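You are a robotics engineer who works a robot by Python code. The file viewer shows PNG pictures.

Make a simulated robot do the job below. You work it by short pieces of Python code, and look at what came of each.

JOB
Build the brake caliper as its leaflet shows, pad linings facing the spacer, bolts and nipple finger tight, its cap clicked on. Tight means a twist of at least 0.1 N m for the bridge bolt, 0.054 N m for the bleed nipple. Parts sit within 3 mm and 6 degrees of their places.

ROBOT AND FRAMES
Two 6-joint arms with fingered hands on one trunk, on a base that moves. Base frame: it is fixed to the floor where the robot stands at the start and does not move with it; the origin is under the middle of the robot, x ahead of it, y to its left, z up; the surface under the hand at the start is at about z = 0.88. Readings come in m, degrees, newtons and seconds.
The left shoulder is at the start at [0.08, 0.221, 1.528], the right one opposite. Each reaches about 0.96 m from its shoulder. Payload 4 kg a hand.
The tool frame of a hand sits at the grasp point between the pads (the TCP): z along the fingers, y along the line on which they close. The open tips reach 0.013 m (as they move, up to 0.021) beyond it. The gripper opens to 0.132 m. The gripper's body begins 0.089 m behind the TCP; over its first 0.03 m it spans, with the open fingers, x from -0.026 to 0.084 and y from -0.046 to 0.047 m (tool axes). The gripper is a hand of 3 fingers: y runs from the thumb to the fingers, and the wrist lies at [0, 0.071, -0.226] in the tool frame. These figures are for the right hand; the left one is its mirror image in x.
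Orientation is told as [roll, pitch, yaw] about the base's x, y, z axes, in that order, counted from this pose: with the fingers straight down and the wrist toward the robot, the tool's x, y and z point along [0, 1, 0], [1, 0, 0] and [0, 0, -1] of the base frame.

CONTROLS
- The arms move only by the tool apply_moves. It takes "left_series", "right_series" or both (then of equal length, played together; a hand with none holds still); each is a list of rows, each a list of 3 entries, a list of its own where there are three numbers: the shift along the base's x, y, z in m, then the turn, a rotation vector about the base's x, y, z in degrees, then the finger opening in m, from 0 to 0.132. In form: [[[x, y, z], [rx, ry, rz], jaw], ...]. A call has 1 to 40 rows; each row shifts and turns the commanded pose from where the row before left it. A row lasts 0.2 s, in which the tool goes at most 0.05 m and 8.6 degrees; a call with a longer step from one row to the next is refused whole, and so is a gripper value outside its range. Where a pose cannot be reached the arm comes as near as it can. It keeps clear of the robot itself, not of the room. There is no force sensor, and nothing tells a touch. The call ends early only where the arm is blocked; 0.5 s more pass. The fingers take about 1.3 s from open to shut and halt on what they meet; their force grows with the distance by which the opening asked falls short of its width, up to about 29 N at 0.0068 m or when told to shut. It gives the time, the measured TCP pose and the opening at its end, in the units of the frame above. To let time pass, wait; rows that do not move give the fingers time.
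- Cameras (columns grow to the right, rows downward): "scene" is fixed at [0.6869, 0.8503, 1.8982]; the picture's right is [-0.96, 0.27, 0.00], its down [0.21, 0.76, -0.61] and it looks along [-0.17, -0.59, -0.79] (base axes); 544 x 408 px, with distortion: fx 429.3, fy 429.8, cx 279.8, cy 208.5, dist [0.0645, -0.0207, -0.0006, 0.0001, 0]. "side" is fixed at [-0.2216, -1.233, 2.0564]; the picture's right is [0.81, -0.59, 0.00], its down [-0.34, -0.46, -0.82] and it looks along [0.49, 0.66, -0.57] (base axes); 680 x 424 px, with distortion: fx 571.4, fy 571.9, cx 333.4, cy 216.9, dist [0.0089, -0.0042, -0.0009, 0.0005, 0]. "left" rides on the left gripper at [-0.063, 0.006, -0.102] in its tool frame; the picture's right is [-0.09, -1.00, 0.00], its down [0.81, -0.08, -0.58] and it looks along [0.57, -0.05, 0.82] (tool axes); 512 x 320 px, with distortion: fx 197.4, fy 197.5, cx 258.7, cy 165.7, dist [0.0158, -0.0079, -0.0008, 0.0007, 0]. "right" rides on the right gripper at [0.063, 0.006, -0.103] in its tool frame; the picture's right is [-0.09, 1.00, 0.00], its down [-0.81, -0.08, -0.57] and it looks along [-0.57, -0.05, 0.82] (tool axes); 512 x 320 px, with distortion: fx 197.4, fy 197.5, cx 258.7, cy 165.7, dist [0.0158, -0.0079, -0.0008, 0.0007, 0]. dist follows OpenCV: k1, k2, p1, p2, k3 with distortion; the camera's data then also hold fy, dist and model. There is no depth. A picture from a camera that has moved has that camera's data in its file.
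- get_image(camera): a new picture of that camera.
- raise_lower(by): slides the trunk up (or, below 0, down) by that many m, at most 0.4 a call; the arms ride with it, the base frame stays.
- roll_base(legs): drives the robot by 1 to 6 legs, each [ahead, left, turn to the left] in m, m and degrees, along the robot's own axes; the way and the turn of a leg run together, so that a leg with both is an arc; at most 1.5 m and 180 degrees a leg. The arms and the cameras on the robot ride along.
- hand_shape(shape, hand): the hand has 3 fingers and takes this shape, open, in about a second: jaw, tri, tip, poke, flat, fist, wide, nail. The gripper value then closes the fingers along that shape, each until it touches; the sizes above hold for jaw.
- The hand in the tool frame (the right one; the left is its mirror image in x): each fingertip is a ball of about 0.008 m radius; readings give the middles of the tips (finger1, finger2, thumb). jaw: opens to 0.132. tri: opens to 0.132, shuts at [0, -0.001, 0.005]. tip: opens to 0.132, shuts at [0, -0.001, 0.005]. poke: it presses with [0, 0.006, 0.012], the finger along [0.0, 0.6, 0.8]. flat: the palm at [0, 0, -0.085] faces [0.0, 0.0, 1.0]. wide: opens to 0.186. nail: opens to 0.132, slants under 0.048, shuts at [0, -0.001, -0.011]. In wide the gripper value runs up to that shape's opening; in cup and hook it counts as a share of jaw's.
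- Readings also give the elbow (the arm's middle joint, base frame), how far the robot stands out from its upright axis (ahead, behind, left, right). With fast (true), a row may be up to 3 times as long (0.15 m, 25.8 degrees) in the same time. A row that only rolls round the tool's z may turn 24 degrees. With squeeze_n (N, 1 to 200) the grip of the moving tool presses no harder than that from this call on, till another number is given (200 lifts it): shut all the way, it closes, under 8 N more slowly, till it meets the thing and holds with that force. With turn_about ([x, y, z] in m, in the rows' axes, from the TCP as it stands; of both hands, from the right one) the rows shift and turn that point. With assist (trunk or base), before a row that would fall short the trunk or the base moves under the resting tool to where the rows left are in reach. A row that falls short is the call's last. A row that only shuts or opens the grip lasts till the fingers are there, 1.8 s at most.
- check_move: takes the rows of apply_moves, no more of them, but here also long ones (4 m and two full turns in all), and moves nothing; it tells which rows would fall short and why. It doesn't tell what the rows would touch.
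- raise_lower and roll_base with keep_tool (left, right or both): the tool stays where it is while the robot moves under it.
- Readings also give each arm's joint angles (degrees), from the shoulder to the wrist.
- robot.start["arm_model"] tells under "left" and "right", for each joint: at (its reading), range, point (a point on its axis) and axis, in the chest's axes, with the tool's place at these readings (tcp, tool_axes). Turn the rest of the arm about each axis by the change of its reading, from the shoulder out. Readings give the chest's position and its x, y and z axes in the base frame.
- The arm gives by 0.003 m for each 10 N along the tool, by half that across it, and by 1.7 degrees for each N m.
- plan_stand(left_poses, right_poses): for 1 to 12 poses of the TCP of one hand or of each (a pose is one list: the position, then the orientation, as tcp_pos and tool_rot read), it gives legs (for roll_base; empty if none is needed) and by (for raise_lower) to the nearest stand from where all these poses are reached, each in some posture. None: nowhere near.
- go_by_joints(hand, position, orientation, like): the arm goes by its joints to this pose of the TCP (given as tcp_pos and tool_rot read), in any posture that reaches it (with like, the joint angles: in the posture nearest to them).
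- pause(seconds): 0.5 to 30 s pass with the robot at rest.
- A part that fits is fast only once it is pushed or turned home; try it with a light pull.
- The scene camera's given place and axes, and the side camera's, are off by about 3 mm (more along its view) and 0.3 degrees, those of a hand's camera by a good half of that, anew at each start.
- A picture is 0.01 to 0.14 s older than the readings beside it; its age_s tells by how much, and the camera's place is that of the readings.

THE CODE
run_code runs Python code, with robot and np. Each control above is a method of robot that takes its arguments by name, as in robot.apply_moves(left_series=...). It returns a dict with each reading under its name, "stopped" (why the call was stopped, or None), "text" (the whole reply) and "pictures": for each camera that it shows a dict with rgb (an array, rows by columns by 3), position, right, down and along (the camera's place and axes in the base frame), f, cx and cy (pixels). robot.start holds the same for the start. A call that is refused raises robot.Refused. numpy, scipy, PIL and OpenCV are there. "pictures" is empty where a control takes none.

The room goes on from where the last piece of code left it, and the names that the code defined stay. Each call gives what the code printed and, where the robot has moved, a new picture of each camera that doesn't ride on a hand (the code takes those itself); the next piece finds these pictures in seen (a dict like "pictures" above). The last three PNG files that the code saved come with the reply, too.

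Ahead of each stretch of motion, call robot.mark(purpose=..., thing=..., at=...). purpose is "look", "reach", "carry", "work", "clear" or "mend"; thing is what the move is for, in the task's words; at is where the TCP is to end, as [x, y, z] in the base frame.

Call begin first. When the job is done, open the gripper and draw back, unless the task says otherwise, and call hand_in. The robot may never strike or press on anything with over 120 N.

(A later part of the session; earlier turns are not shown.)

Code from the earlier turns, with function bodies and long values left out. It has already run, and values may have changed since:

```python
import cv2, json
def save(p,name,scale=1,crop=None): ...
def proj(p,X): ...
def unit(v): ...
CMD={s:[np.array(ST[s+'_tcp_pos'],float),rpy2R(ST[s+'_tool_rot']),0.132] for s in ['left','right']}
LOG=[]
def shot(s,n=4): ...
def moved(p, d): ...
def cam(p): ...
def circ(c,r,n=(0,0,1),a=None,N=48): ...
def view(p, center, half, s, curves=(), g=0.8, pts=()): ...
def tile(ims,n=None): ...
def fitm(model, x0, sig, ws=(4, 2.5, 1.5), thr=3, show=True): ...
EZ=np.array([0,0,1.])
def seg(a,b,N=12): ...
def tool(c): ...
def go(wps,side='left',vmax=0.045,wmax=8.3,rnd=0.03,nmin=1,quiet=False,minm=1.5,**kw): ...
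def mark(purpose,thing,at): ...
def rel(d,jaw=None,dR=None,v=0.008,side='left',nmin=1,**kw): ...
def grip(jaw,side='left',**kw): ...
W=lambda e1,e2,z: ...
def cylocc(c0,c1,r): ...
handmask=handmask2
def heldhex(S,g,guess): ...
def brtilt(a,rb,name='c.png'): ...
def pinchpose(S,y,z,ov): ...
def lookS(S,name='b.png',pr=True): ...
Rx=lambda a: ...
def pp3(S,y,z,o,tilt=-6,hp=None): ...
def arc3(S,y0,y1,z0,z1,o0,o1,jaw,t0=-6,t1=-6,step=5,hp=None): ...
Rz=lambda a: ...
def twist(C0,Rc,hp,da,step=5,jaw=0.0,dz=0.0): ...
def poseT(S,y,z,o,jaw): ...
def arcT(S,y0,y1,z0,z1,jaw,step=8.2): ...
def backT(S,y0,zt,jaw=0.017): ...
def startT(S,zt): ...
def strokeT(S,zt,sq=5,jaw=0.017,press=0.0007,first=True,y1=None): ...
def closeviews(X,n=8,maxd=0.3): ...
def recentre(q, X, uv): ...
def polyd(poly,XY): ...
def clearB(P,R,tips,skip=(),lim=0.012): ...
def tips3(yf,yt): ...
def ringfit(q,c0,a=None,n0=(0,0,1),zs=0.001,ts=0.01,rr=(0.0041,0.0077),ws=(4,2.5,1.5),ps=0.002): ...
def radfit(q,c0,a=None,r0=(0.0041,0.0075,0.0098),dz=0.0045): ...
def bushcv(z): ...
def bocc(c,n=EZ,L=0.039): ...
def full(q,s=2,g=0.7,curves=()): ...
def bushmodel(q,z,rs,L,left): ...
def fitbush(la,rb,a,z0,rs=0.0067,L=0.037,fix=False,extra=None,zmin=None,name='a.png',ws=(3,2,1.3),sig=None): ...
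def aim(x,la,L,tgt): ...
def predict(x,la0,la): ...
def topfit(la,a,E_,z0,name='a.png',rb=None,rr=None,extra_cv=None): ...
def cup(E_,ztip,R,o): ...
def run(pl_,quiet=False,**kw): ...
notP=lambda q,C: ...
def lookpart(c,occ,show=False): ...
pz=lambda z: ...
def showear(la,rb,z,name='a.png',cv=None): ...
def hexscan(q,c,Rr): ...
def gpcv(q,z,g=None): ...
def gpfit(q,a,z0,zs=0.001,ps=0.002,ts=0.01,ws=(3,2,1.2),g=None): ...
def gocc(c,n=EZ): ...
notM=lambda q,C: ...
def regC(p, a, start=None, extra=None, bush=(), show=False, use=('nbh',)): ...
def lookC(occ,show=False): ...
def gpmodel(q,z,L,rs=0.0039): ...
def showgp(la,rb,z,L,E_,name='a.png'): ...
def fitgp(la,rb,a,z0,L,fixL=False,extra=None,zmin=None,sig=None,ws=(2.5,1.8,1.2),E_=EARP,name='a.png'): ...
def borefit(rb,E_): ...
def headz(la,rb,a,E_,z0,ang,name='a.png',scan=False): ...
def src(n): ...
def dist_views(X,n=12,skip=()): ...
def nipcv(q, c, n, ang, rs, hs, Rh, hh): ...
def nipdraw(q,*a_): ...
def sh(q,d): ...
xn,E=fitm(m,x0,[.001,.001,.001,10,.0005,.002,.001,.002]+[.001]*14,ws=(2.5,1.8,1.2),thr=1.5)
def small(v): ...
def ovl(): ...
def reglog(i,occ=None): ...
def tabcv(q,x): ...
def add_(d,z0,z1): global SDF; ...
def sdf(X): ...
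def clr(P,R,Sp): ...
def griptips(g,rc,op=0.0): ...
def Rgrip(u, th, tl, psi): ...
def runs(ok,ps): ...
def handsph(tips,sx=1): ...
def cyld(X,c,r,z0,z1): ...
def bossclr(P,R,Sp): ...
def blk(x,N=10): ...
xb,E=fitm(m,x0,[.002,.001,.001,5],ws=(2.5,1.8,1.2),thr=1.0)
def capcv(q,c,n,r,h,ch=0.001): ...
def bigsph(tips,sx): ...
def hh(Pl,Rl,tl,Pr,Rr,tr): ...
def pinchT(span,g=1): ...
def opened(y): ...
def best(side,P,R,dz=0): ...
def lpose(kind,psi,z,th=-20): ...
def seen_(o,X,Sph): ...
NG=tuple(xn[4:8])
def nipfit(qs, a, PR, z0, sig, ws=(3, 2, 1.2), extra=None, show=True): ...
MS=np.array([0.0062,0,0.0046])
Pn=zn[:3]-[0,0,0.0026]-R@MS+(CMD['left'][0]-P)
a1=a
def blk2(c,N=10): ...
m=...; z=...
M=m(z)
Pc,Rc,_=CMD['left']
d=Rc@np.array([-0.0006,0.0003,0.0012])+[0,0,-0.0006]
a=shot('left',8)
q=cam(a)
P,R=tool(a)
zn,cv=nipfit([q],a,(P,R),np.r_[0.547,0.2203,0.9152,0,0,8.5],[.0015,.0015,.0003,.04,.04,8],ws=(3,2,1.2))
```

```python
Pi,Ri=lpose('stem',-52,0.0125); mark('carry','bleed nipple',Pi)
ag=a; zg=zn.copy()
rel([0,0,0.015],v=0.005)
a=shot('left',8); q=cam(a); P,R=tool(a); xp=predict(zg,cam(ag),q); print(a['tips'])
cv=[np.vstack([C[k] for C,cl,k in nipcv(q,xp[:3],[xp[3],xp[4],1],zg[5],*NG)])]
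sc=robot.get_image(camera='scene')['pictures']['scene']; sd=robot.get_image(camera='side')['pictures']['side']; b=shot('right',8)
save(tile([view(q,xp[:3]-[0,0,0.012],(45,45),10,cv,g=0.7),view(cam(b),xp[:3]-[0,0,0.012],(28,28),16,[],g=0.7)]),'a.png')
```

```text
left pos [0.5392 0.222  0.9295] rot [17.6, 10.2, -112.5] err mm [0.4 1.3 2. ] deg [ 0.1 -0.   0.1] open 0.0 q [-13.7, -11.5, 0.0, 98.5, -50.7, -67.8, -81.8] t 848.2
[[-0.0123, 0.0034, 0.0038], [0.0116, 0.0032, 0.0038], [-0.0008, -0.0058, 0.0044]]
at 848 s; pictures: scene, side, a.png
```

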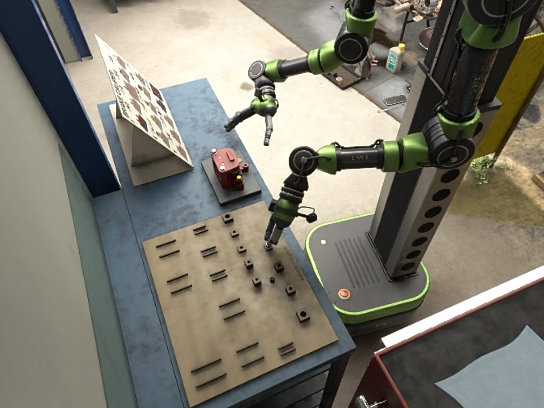

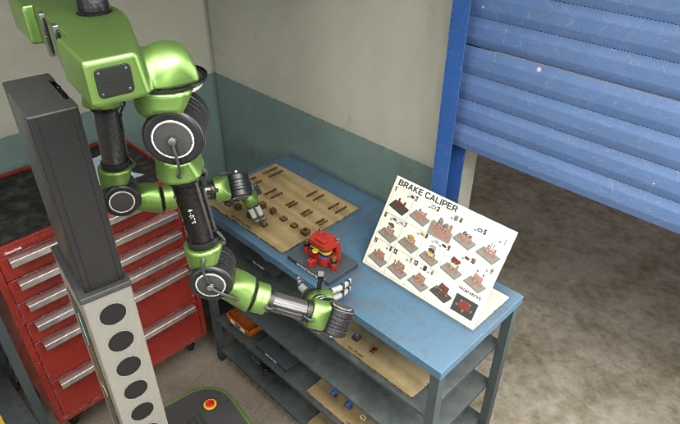

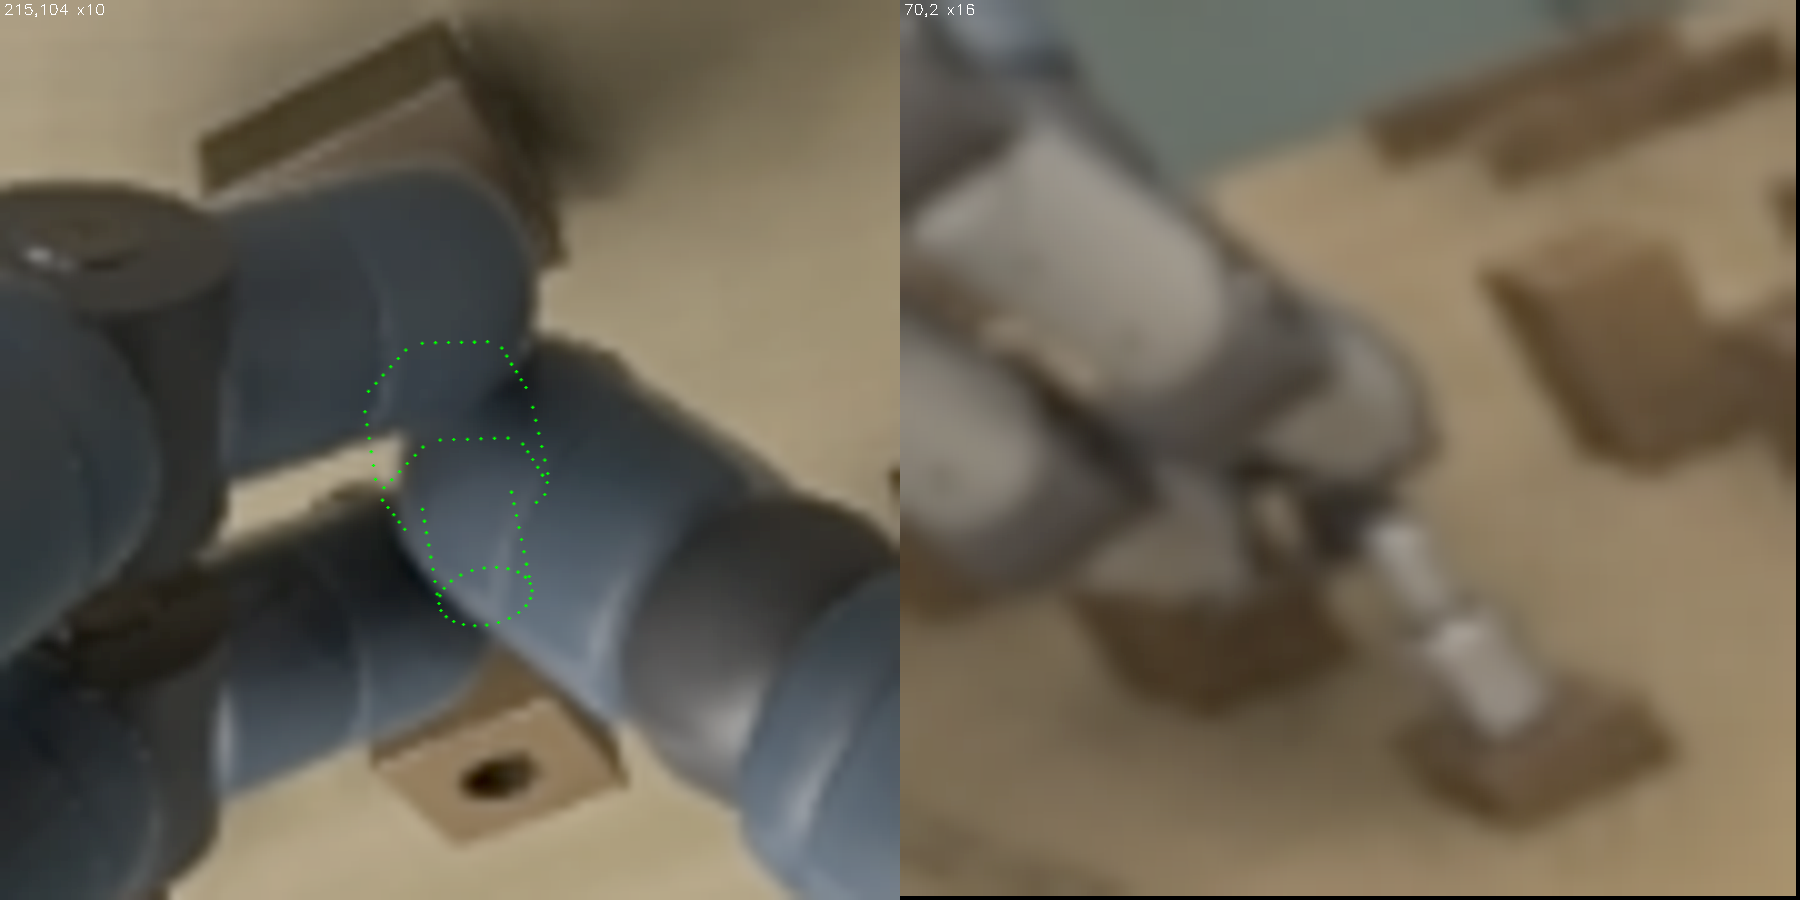

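```python
Pg=ag['cmd'][0]+[0.0006,0.0003,-0.002]; Rc=ag['cmd'][1]
mark('mend','bleed nipple',Pg)
grip(0.013)
go([(Pg,Rc,0.013,0.008)])
a=shot('left',8); q=cam(a); P,R=tool(a); b=shot('right',8)
c0=np.array([0.547,0.2205,0.915])
def nipblk(aa,sz):
    q=cam(aa); P,R=tool(aa)
    Kb=[handmask(q,C,aa,grow=0.0005,PR=(P,R))&cylocc(c0,c0-[0,0,0.019],0.0068)(q,C)&(i<4) for i,C in enumerate(blk2(c0))]
    Kn=[k&handmask(q,C,aa,grow=0.0,PR=(P,R)) for C,cl,k in nipcv(q,c0,EZ,8.5,*NG)]
    m=lambda z:[(q,C,'any',False,k) for C,k in zip(blk2(z[:3]),Kb)]+[(q,C,'any',cl,k) for (C,cl,_),k in zip(nipcv(q,z[:3],EZ,z[3],*NG),Kn)]
    z,E=fitm(m,np.r_[c0,8.5],[.002,.002,sz,8],ws=(3,2,1.2),thr=1.5)
    T=[P+R@np.array(t) for t in ([0.0116,0.0072,0.0047],[0,-0.0071,0.0033])]
    print(z,'closed tips rel. top',np.round((np.array(T)-z[:3])*1e3,1).tolist(),'mid',np.round((np.mean(T,0)-z[:3])*1e3,1)); return z,np.vstack([k[1][k[4]] for k in m(z)])
for sz in (0.002,0.0001): z,cv=nipblk(a,sz)
save(tile([view(q,z[:3]-[0,0,0.006],(45,45),10,[cv],g=0.8),view(cam(b),z[:3]-[0,0,0.004],(20,20),22,[],g=0.7)]),'a.png')
```

```text
opening 0.0133 [[-0.0119, 0.0148, 0.0049], [0.0115, 0.0142, 0.0053], [-0.0004, -0.0154, 0.0031]] [0.539, 0.222, 0.9294] t 849.2
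left pos [0.5397 0.2235 0.9122] rot [17.6, 10.2, -112.6] err mm [0.3 2.5 1.7] deg [ 0.1 -0.   0. ] open 0.0137 q [-13.5, -11.0, 0.0, 95.4, -51.6, -66.0, -79.7] t 850.5
n 82 median px 0.20 sd [0.0017 0.0003 0.0014 4.6471]
[ 0.5442  0.2215  0.9175 -2.2382] closed tips rel. top [[4.7, -8.7, -6.9], [-0.4, 9.1, -6.5]] mid [ 2.1  0.2 -6.7]
n 81 median px 0.31 sd [0.0004 0.0001 0.0002 6.8332]
[0.5472 0.221  0.915  4.0276] closed tips rel. top [[1.7, -8.2, -4.4], [-3.4, 9.6, -4.0]] mid [-0.9  0.7 -4.2]
at 851 s; pictures: scene, side, a.png
```

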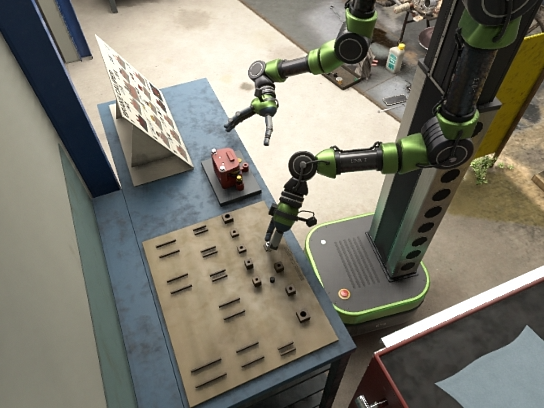

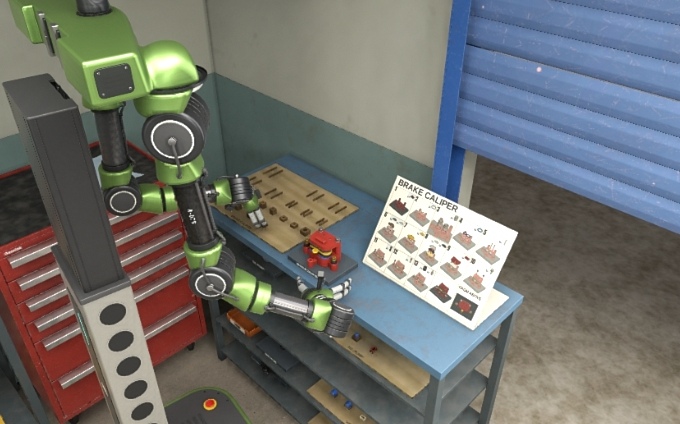

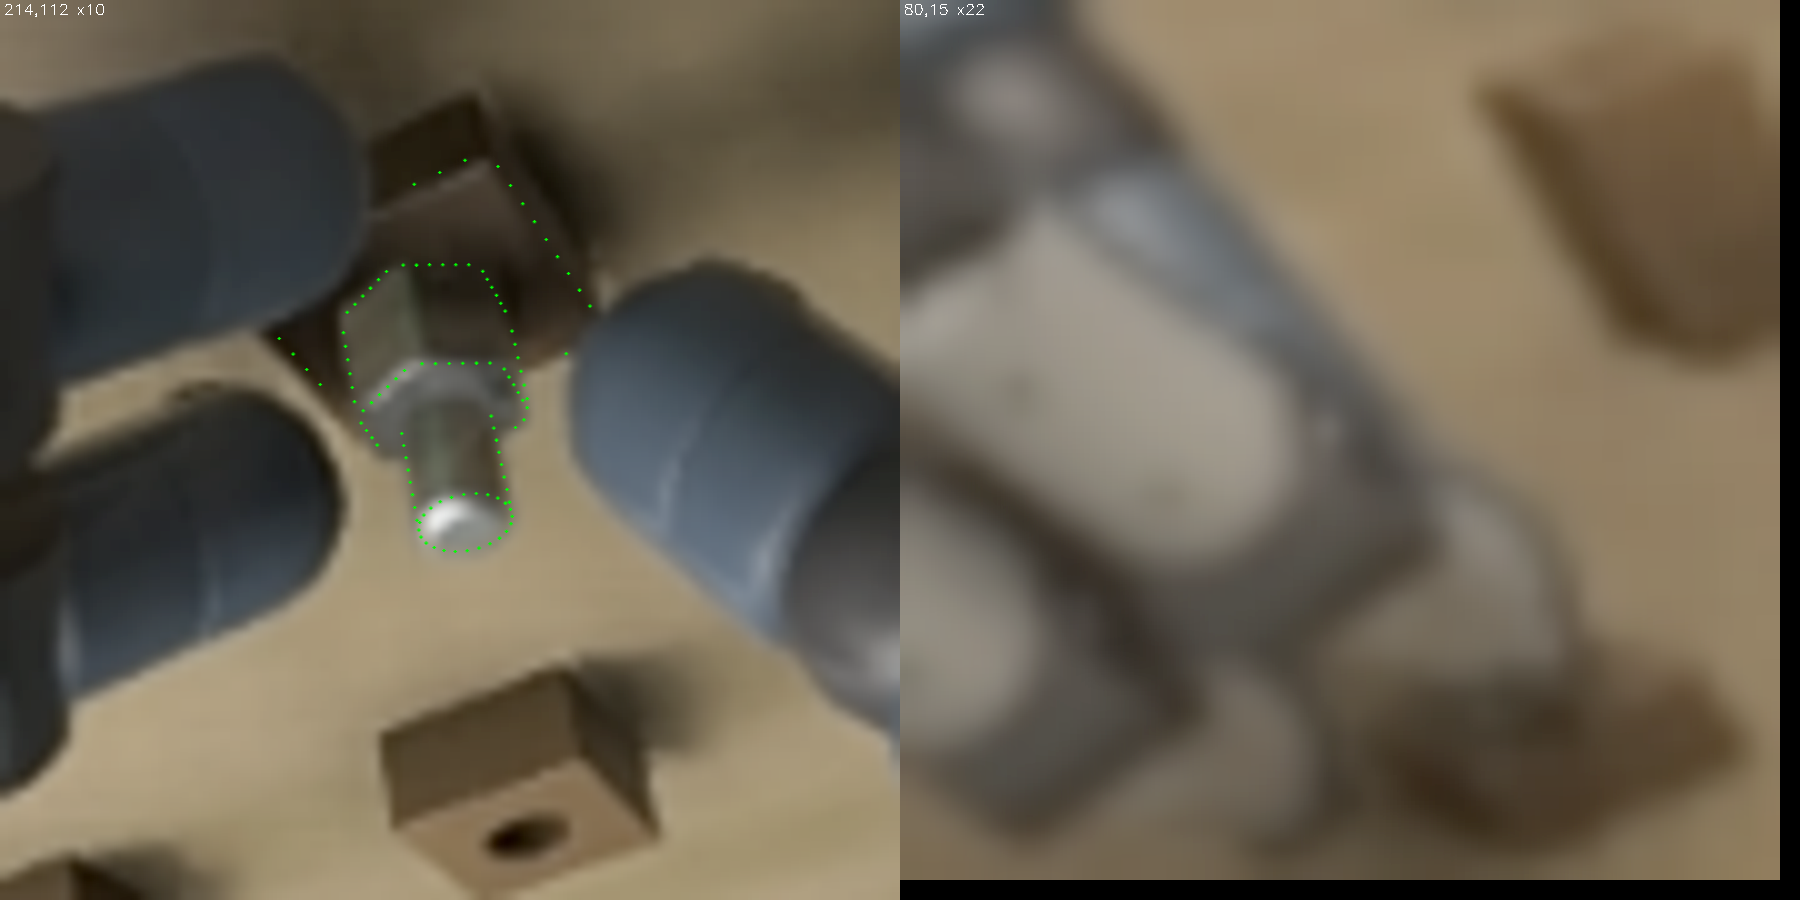

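```python
qb=cam(b); P,R=tool(a)
def ballcv(q,c,r,N=40):
    v=unit(c-q['position']); return circ(c,r,v,N=N)
b_prev=[x for x in LOG if x['side']=='right'][-2]; qp=cam(b_prev); a_prev=[x for x in LOG if x['side']=='left'][-2]
zt=np.array([0.5472,0.221,0.915])
def rot_(q,d): return moved(q,np.r_[0,0,0,d[0],d[1],0])
Kn=[k for C,cl,k in nipcv(qp,zt,EZ,0,*NG)]
bk=blk2(zt); Kb=[cylocc(zt,zt-[0,0,0.019],0.0075)(qp,C)&(i in(0,1,3,6)) for i,C in enumerate(bk)]
m=lambda d:[(rot_(qp,d),C,'any',False,k) for C,k in zip(bk,Kb)]+[(rot_(qp,d),C,'any',cl,k&(i in(1,2) or i>14)) for i,((C,cl,_),k) in enumerate(zip(nipcv(qp,zt,EZ,0,*NG),Kn))]
d,E=fitm(m,[0,0],[.01,.01],ws=(3,2,1.2),thr=1.5); print(d)
Pp_,Rp_=tool(a_prev)
save(tile([view(rot_(qp,d),zt-[0,0,0.0],(24,24),20,[np.vstack([k[1][k[4]] for k in m(d)])]+[ballcv(qp,Pp_+Rp_@t,0.0075) for t in a_prev['tips']],g=0.7),
 view(rot_(qb,d),zt-[0,0,0.0],(24,24),20,[np.vstack([k[1][k[4]] for k in m(d)])]+[ballcv(qb,P+R@t,0.0075) for t in a['tips']],g=0.7)]),'a.png')
```

```text
n 38 median px 0.26 sd [0.0011 0.0012]
[0.0061 0.0014]
at 851 s; pictures: a.png
```

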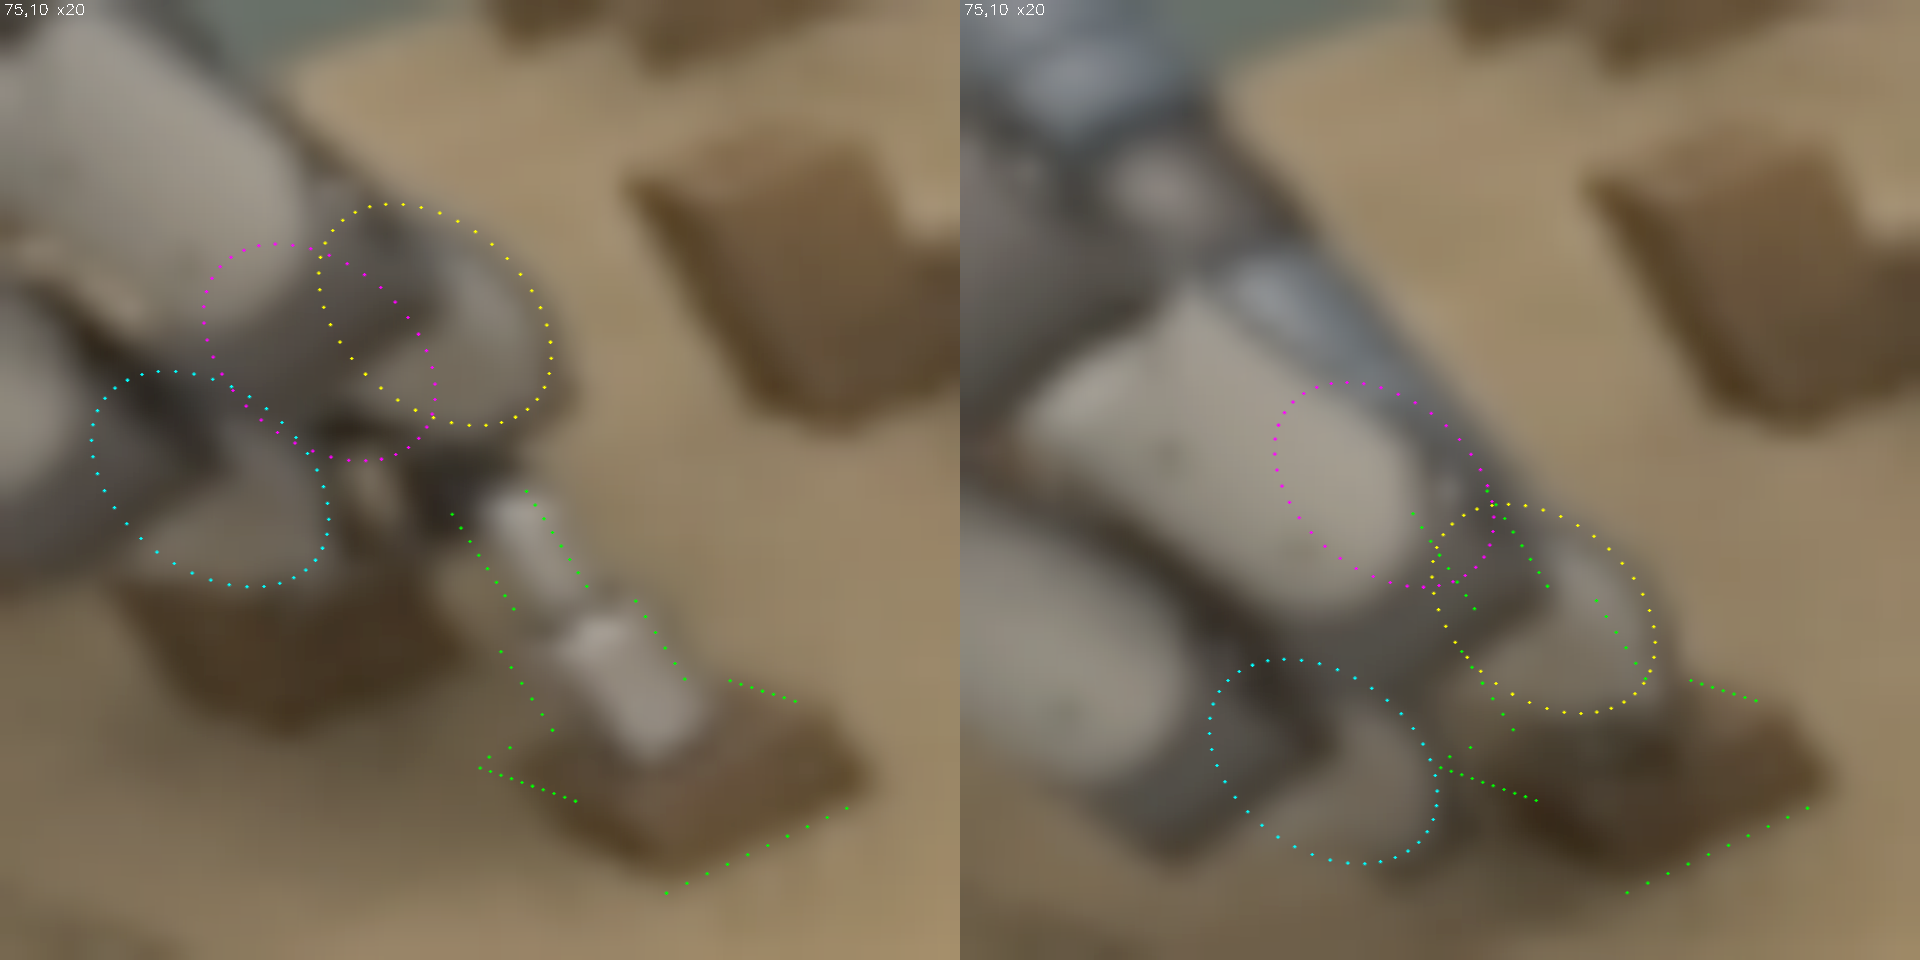

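```python
Pc,Rc,_=CMD['left']; d=np.array([0.0013,-0.0004,0.0])
run({'left':[[Pc+d,Rc,0.013],[Pc+d,Rc,0.013]]},quiet=True)
a=shot('left',8); z,cv=nipblk(a,0.0001); a_pre=a
T=[tool(a)[0]+tool(a)[1]@np.array(t) for t in ([0.0116,0.0072,0.0047],[0,-0.0071,0.0033])]; mid=np.mean(T,0)-z[:3]
if abs(mid[0])<0.0011:
    grip(0.0,squeeze_n=6)
    a=shot('left',8); q=cam(a); P,R=tool(a)
    save(tile([view(cam(a_pre),z[:3]-[0,0,0.006],(45,45),10,[cv],g=0.8),view(q,z[:3]-[0,0,0.006],(45,45),10,[cv],g=0.8)]),'a.png')
```

```text
n 89 median px 0.23 sd [0.0003 0.0001 0.0002 4.3676]
[ 0.5453  0.2211  0.915  -2.3791] closed tips rel. top [[5.7, -9.0, -6.8], [0.7, 8.7, -6.4]] mid [ 3.2 -0.2 -6.6]
at 851 s; pictures: scene, side
```

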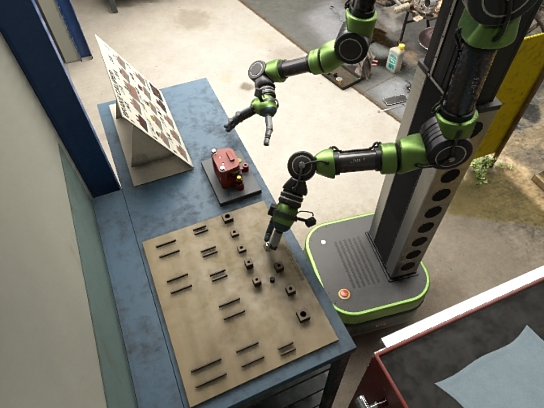

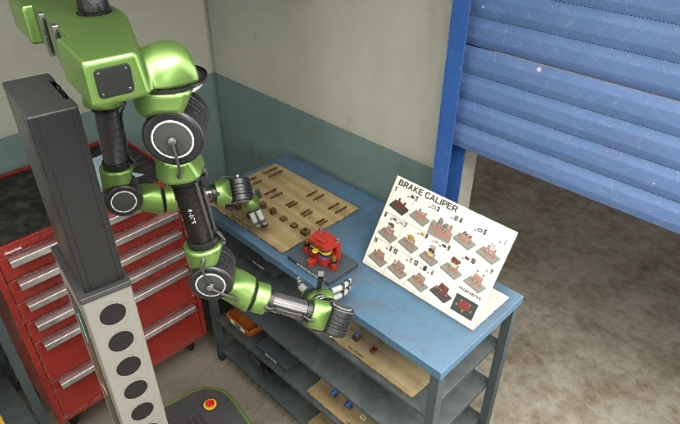

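```python
LL=[x for x in LOG if x['side']=='left']; a_0,a_1=LL[-2],LL[-1]; b1=shot('right',8)
for x in LL[-6:]: print(x['i'],np.round(x['cmd'][0],4),x['tcp'][0],np.round(tool(x)[0],4))
def flow(p0,p1,c,h):
    x0,y0=int(c[0]-h),int(c[1]-h); A_=p0['f32'][y0:y0+2*h,x0:x0+2*h].mean(2); B_=p1['f32'][y0:y0+2*h,x0:x0+2*h].mean(2)
    w=np.eye(2,3,dtype=np.float32); cc,w=cv2.findTransformECC(A_,B_,w,cv2.MOTION_TRANSLATION,(3,100,1e-6),None,1); return w[:,2],cc
print('left: nipple moved by px',flow(a_0,a_1,(258,152),13))
print('right: finger moved by px',flow(b,b1,(92,36),14),' stand',flow(b,b1,(118,24),10))
q=cam(a_1); P,R=tool(a_1); X=P+R@np.array([0.006,0,0.0045])
for nm,v in (('x',[.001,0,0]),('y',[0,.001,0]),('z',[0,0,.001])): print(nm,'1 mm of the hand: left px',np.round(proj(q,(X-v)[None])[0]-proj(q,X[None])[0],2),'right px',np.round(proj(qb,(X+v)[None])[0]-proj(qb,X[None])[0],2))
save(tile([view(x,(259,157),(45,45),10,[],g=0.8) for x in (a_0,a_1)]),'a.png')
```

```text
630 [0.5421 0.223  0.9298] [0.542  0.2241 0.9314] [0.5427 0.225  0.9302]
631 [0.539  0.2207 0.9145] [0.5389 0.223  0.9166] [0.5399 0.2227 0.917 ]
632 [0.5388 0.2207 0.9125] [0.5382 0.2226 0.9144] [0.5401 0.2224 0.9137]
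633 [0.5388 0.2207 0.9275] [0.5392 0.222  0.9295] [0.5406 0.2229 0.9284]
635 [0.5394 0.221  0.9105] [0.5397 0.2235 0.9122] [0.54   0.224  0.9129]
637 [0.5407 0.2206 0.9105] [0.5413 0.2235 0.9122] [0.5422 0.2232 0.9105]
left: nipple moved by px (array([-0.195 , -1.2183], dtype=float32), 0.9762305325784585)
right: finger moved by px (array([ 1.7612, -0.0687], dtype=float32), 0.991276129538848)  stand (array([-0.0113, -0.0298], dtype=float32), 0.9987510884047409)
x 1 mm of the hand: left px [-0.45 -0.86] right px [ 0.57 -0.21]
y 1 mm of the hand: left px [-1.43  0.46] right px [-0.21 -0.12]
z 1 mm of the hand: left px [-0.23 -1.17] right px [-0.41 -0.64]
at 851 s; pictures: a.png
```

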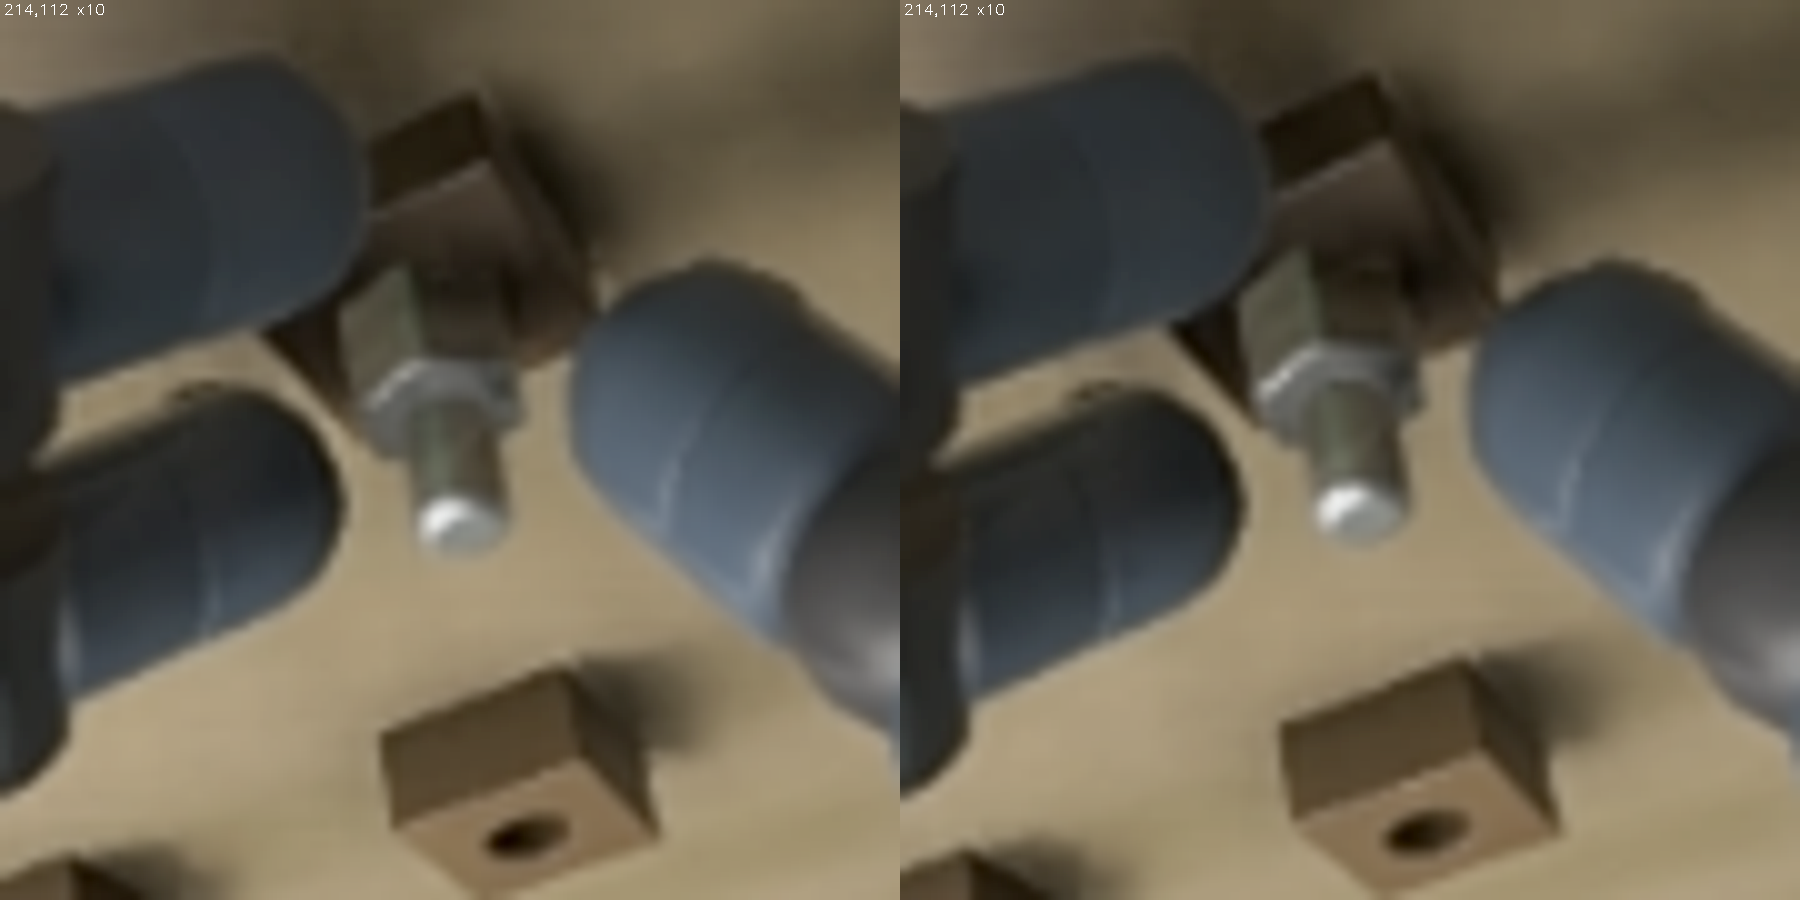

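```python
grip(0.0,squeeze_n=6)
a=shot('left',8); ag=a; b2=shot('right',8)
save(tile([view(x,(259,157),(45,45),10,[],g=0.8) for x in (a_1,a)]),'a.png')
```

```text
opening 0.0016 [[-0.0122, 0.0053, 0.0045], [0.0122, 0.0067, 0.0051], [0.0001, -0.0104, 0.004]] [0.5411, 0.222, 0.9129] t 852.5
at 853 s; pictures: scene, side, a.png
```

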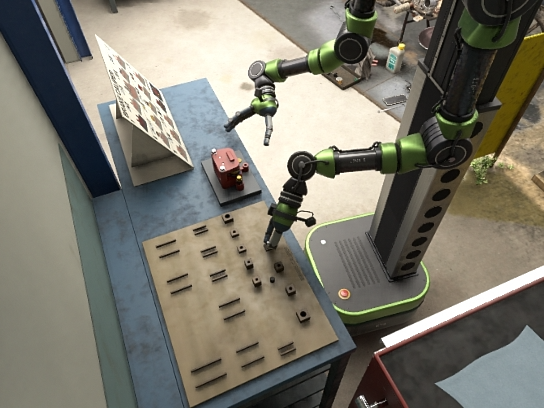

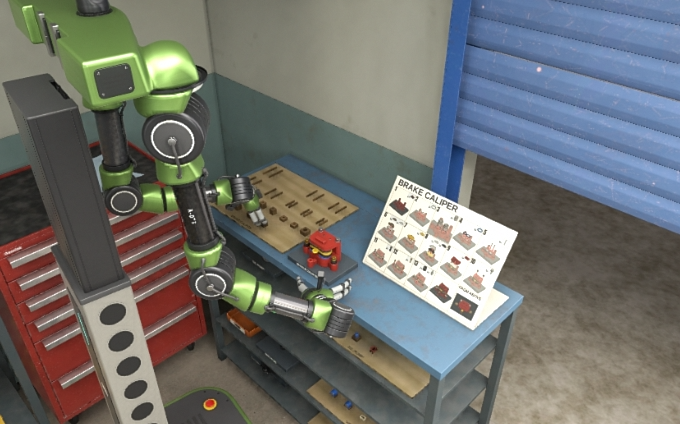

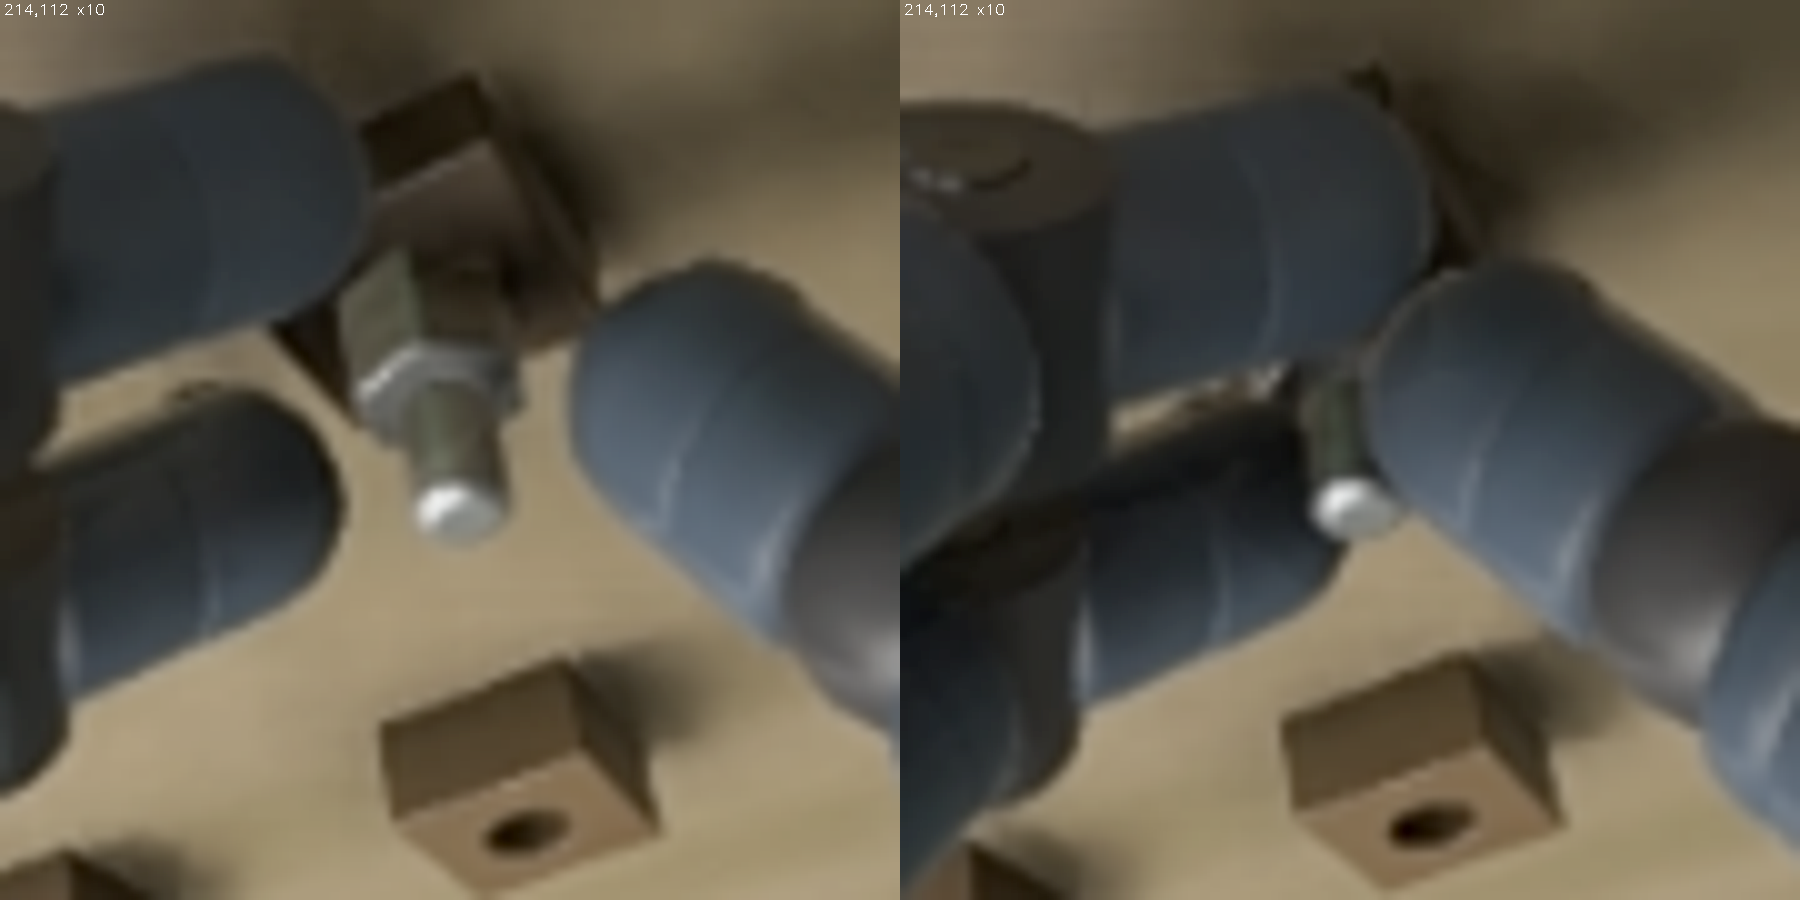

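```python
mark('carry','bleed nipple',Pi)
rel([0,0,0.006],v=0.003)
a2=shot('left',8); print(a2['tips'])
save(tile([view(x,(259,157),(45,45),10,[],g=0.8) for x in (ag,a2)]),'a.png')
```

```text
left pos [0.5413 0.2223 0.9165] rot [17.6, 10.1, -112.5] err mm [0.6 1.7 0. ] deg [-0.  -0.   0.1] open 0.0011 q [-13.6, -10.9, 0.0, 96.1, -51.3, -66.6, -80.3] t 853.3
[[-0.0127, 0.0053, 0.0038], [0.0122, 0.0067, 0.0051], [-0.0005, -0.009, 0.0043]]
at 853 s; pictures: scene, side, a.png
```

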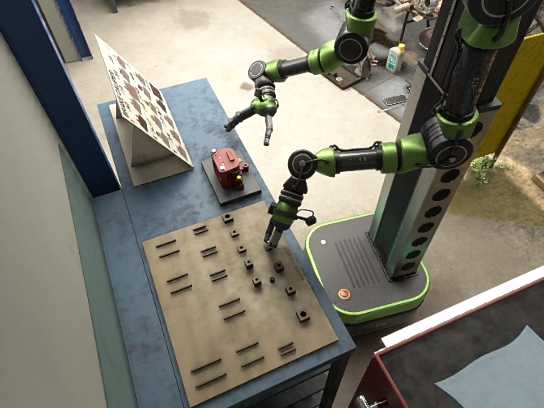

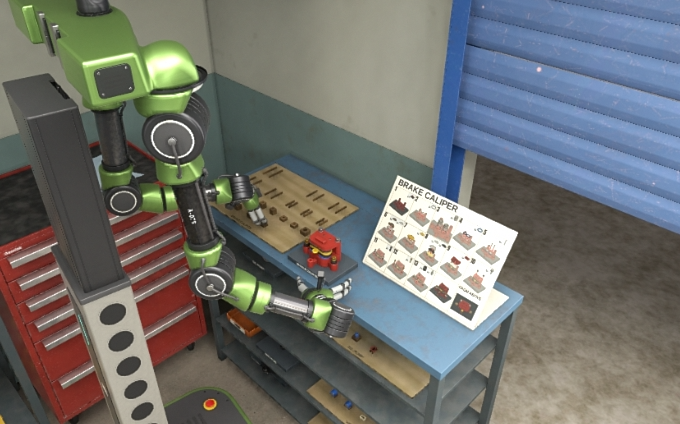

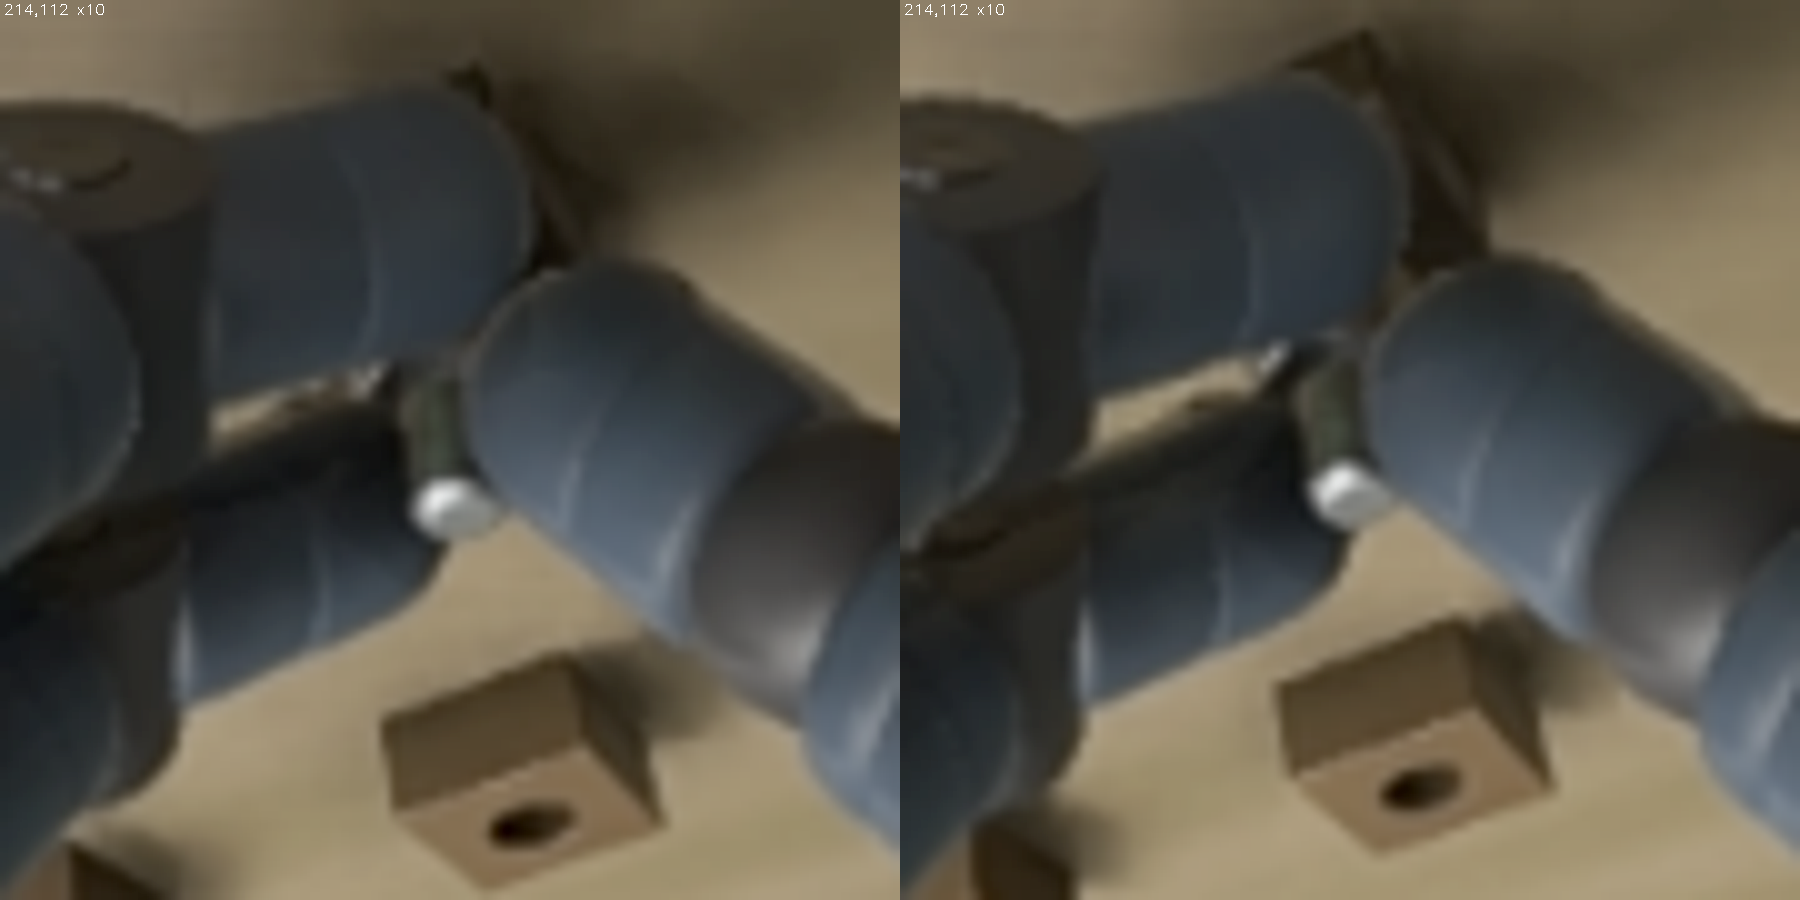

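```python
rel([0,0,0.016],v=0.006)
a3=shot('left',8); b3=shot('right',8); print(a3['tips'])
P,R=tool(a3)
save(tile([view(a3,(259,157),(45,45),10,[],g=0.8),view(rot_(cam(b3),d if len(d)==2 else [0.0061,0.0014]),P+R@MS-[0,0,0.012],(24,24),19,[],g=0.7)]),'a.png')
```

```text
left pos [0.5408 0.2227 0.9325] rot [17.6, 10.2, -112.5] err mm [0.1 2.1 0. ] deg [ 0.1 -0.   0.1] open 0.0011 q [-13.6, -11.3, 0.0, 99.1, -50.5, -68.3, -82.6] t 854.5
[[-0.0127, 0.0053, 0.0038], [0.0122, 0.0067, 0.0051], [-0.0007, -0.0087, 0.0029]]
at 854 s; pictures: scene, side, a.png
```

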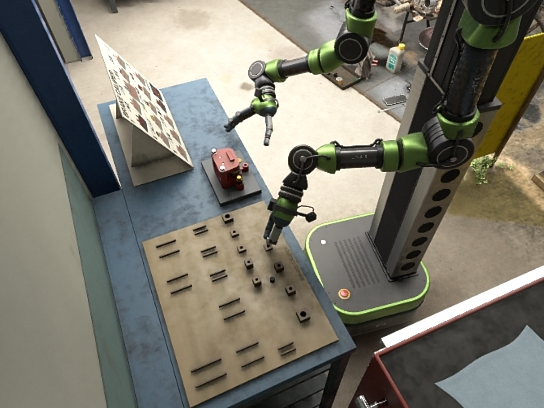

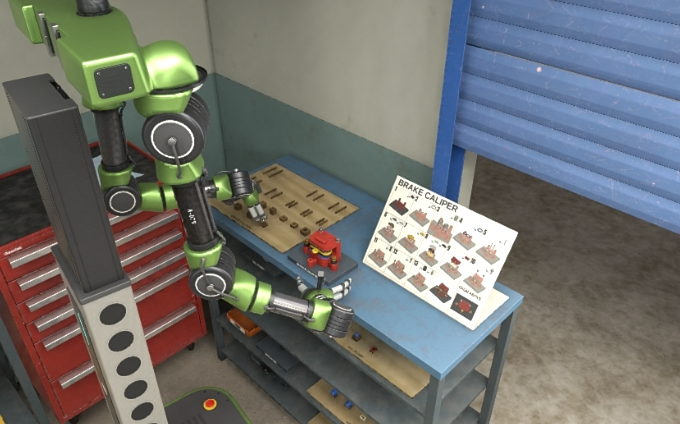

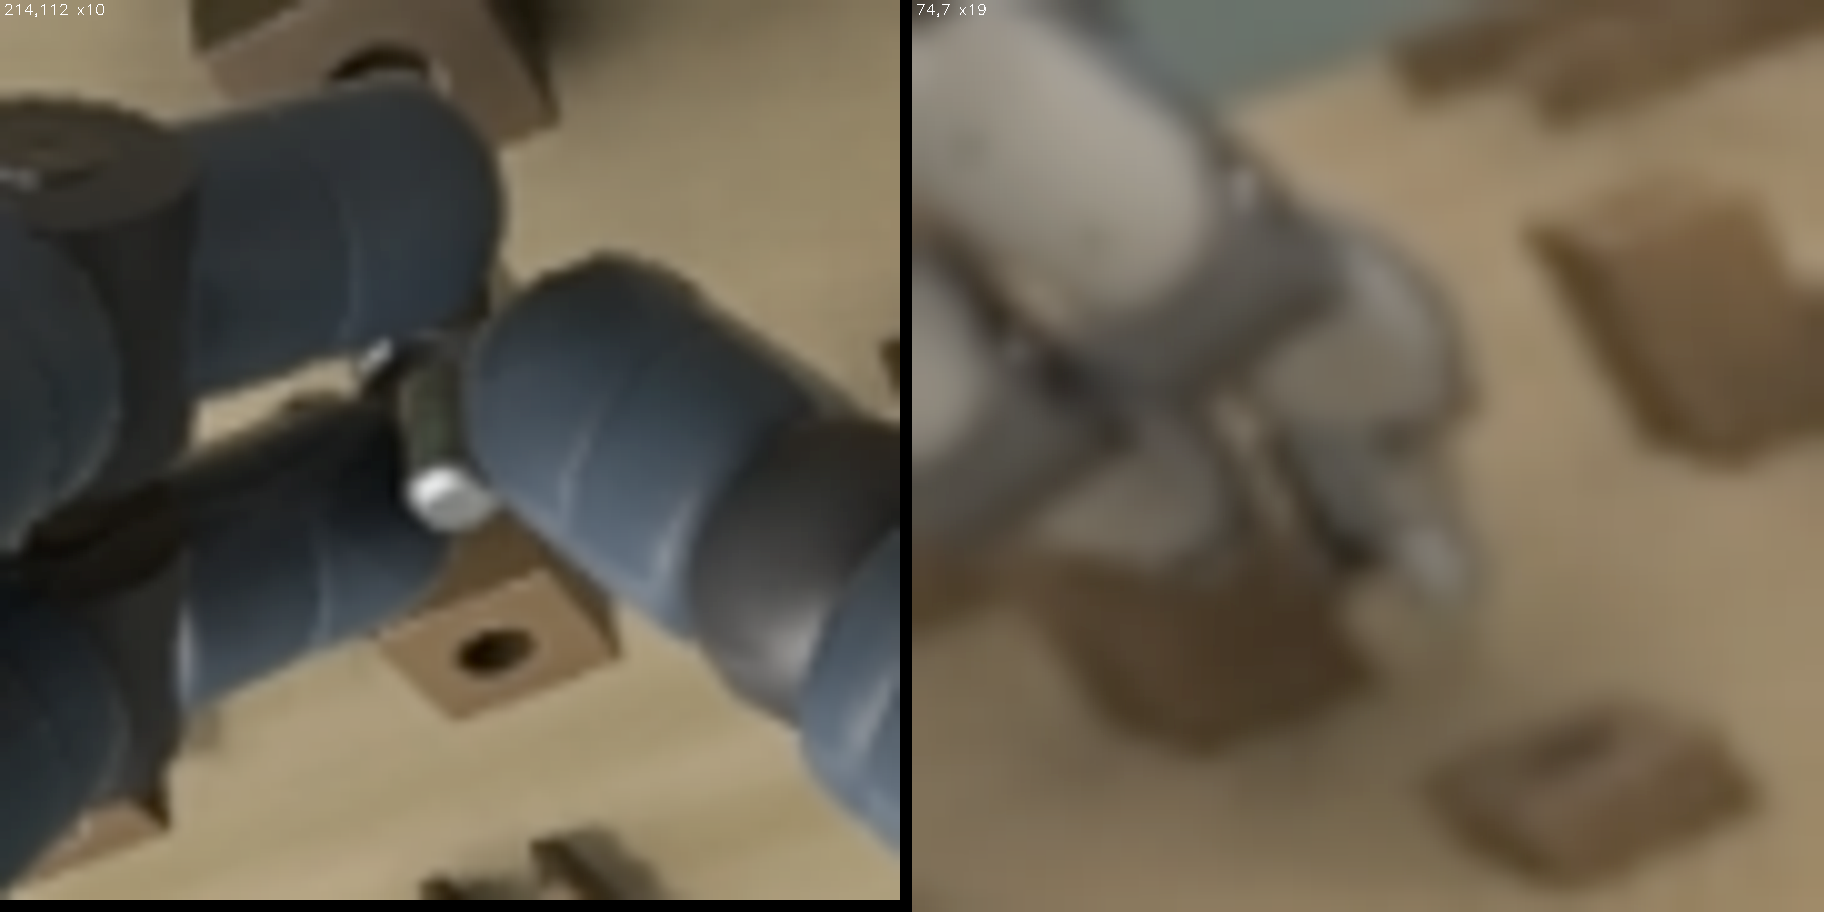

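```python
tS=a3['tips']; SS=handsph(tS); oR=qb['position']
MS=np.array([0.0058,-0.001,0.0040])
for psi in (-52,-60,-68,-75,-82,-90):
    row=[]
    for z in (0.024,0.020,0.016,0.012):
        P,R=lpose('stem',psi,z); b_=bigsph(tS,1); Sw=np.c_[P+b_[:,:3]@R.T,b_[:,3]]
        row.append('clr %.1f vis %s'%(clr(P,R,SS)[0]*1e3,[round(seen_(oR,W(-0.044,0,z-dz),Sw)*1e3) for dz in (0.023,0.014,0.009)]))
    print(psi,row)
```

```text
-52 ['clr 0.7 vis [3, 0, -1]', 'clr 0.7 vis [3, -1, -1]', 'clr 0.8 vis [2, -1, -1]', 'clr 2.4 vis [2, -1, -2]']
-60 ['clr 2.1 vis [7, 4, 3]', 'clr 2.1 vis [7, 4, 3]', 'clr 2.2 vis [6, 4, 3]', 'clr 3.6 vis [6, 4, 3]']
-68 ['clr 3.5 vis [10, 4, 1]', 'clr 3.5 vis [10, 4, 0]', 'clr 3.6 vis [9, 3, 0]', 'clr 4.8 vis [8, 3, 0]']
-75 ['clr 4.7 vis [9, 2, -1]', 'clr 4.7 vis [8, 2, -2]', 'clr 4.8 vis [8, 1, -2]', 'clr 5.9 vis [7, 1, -3]']
-82 ['clr 5.9 vis [9, 2, -2]', 'clr 5.8 vis [8, 1, -2]', 'clr 5.9 vis [7, 1, -3]', 'clr 6.9 vis [7, 0, -4]']
-90 ['clr 6.0 vis [9, 2, -2]', 'clr 6.1 vis [8, 1, -3]', 'clr 6.1 vis [8, 1, -3]', 'clr 6.4 vis [7, 1, -3]']
at 854 s; pictures: none, as the robot has not moved
```

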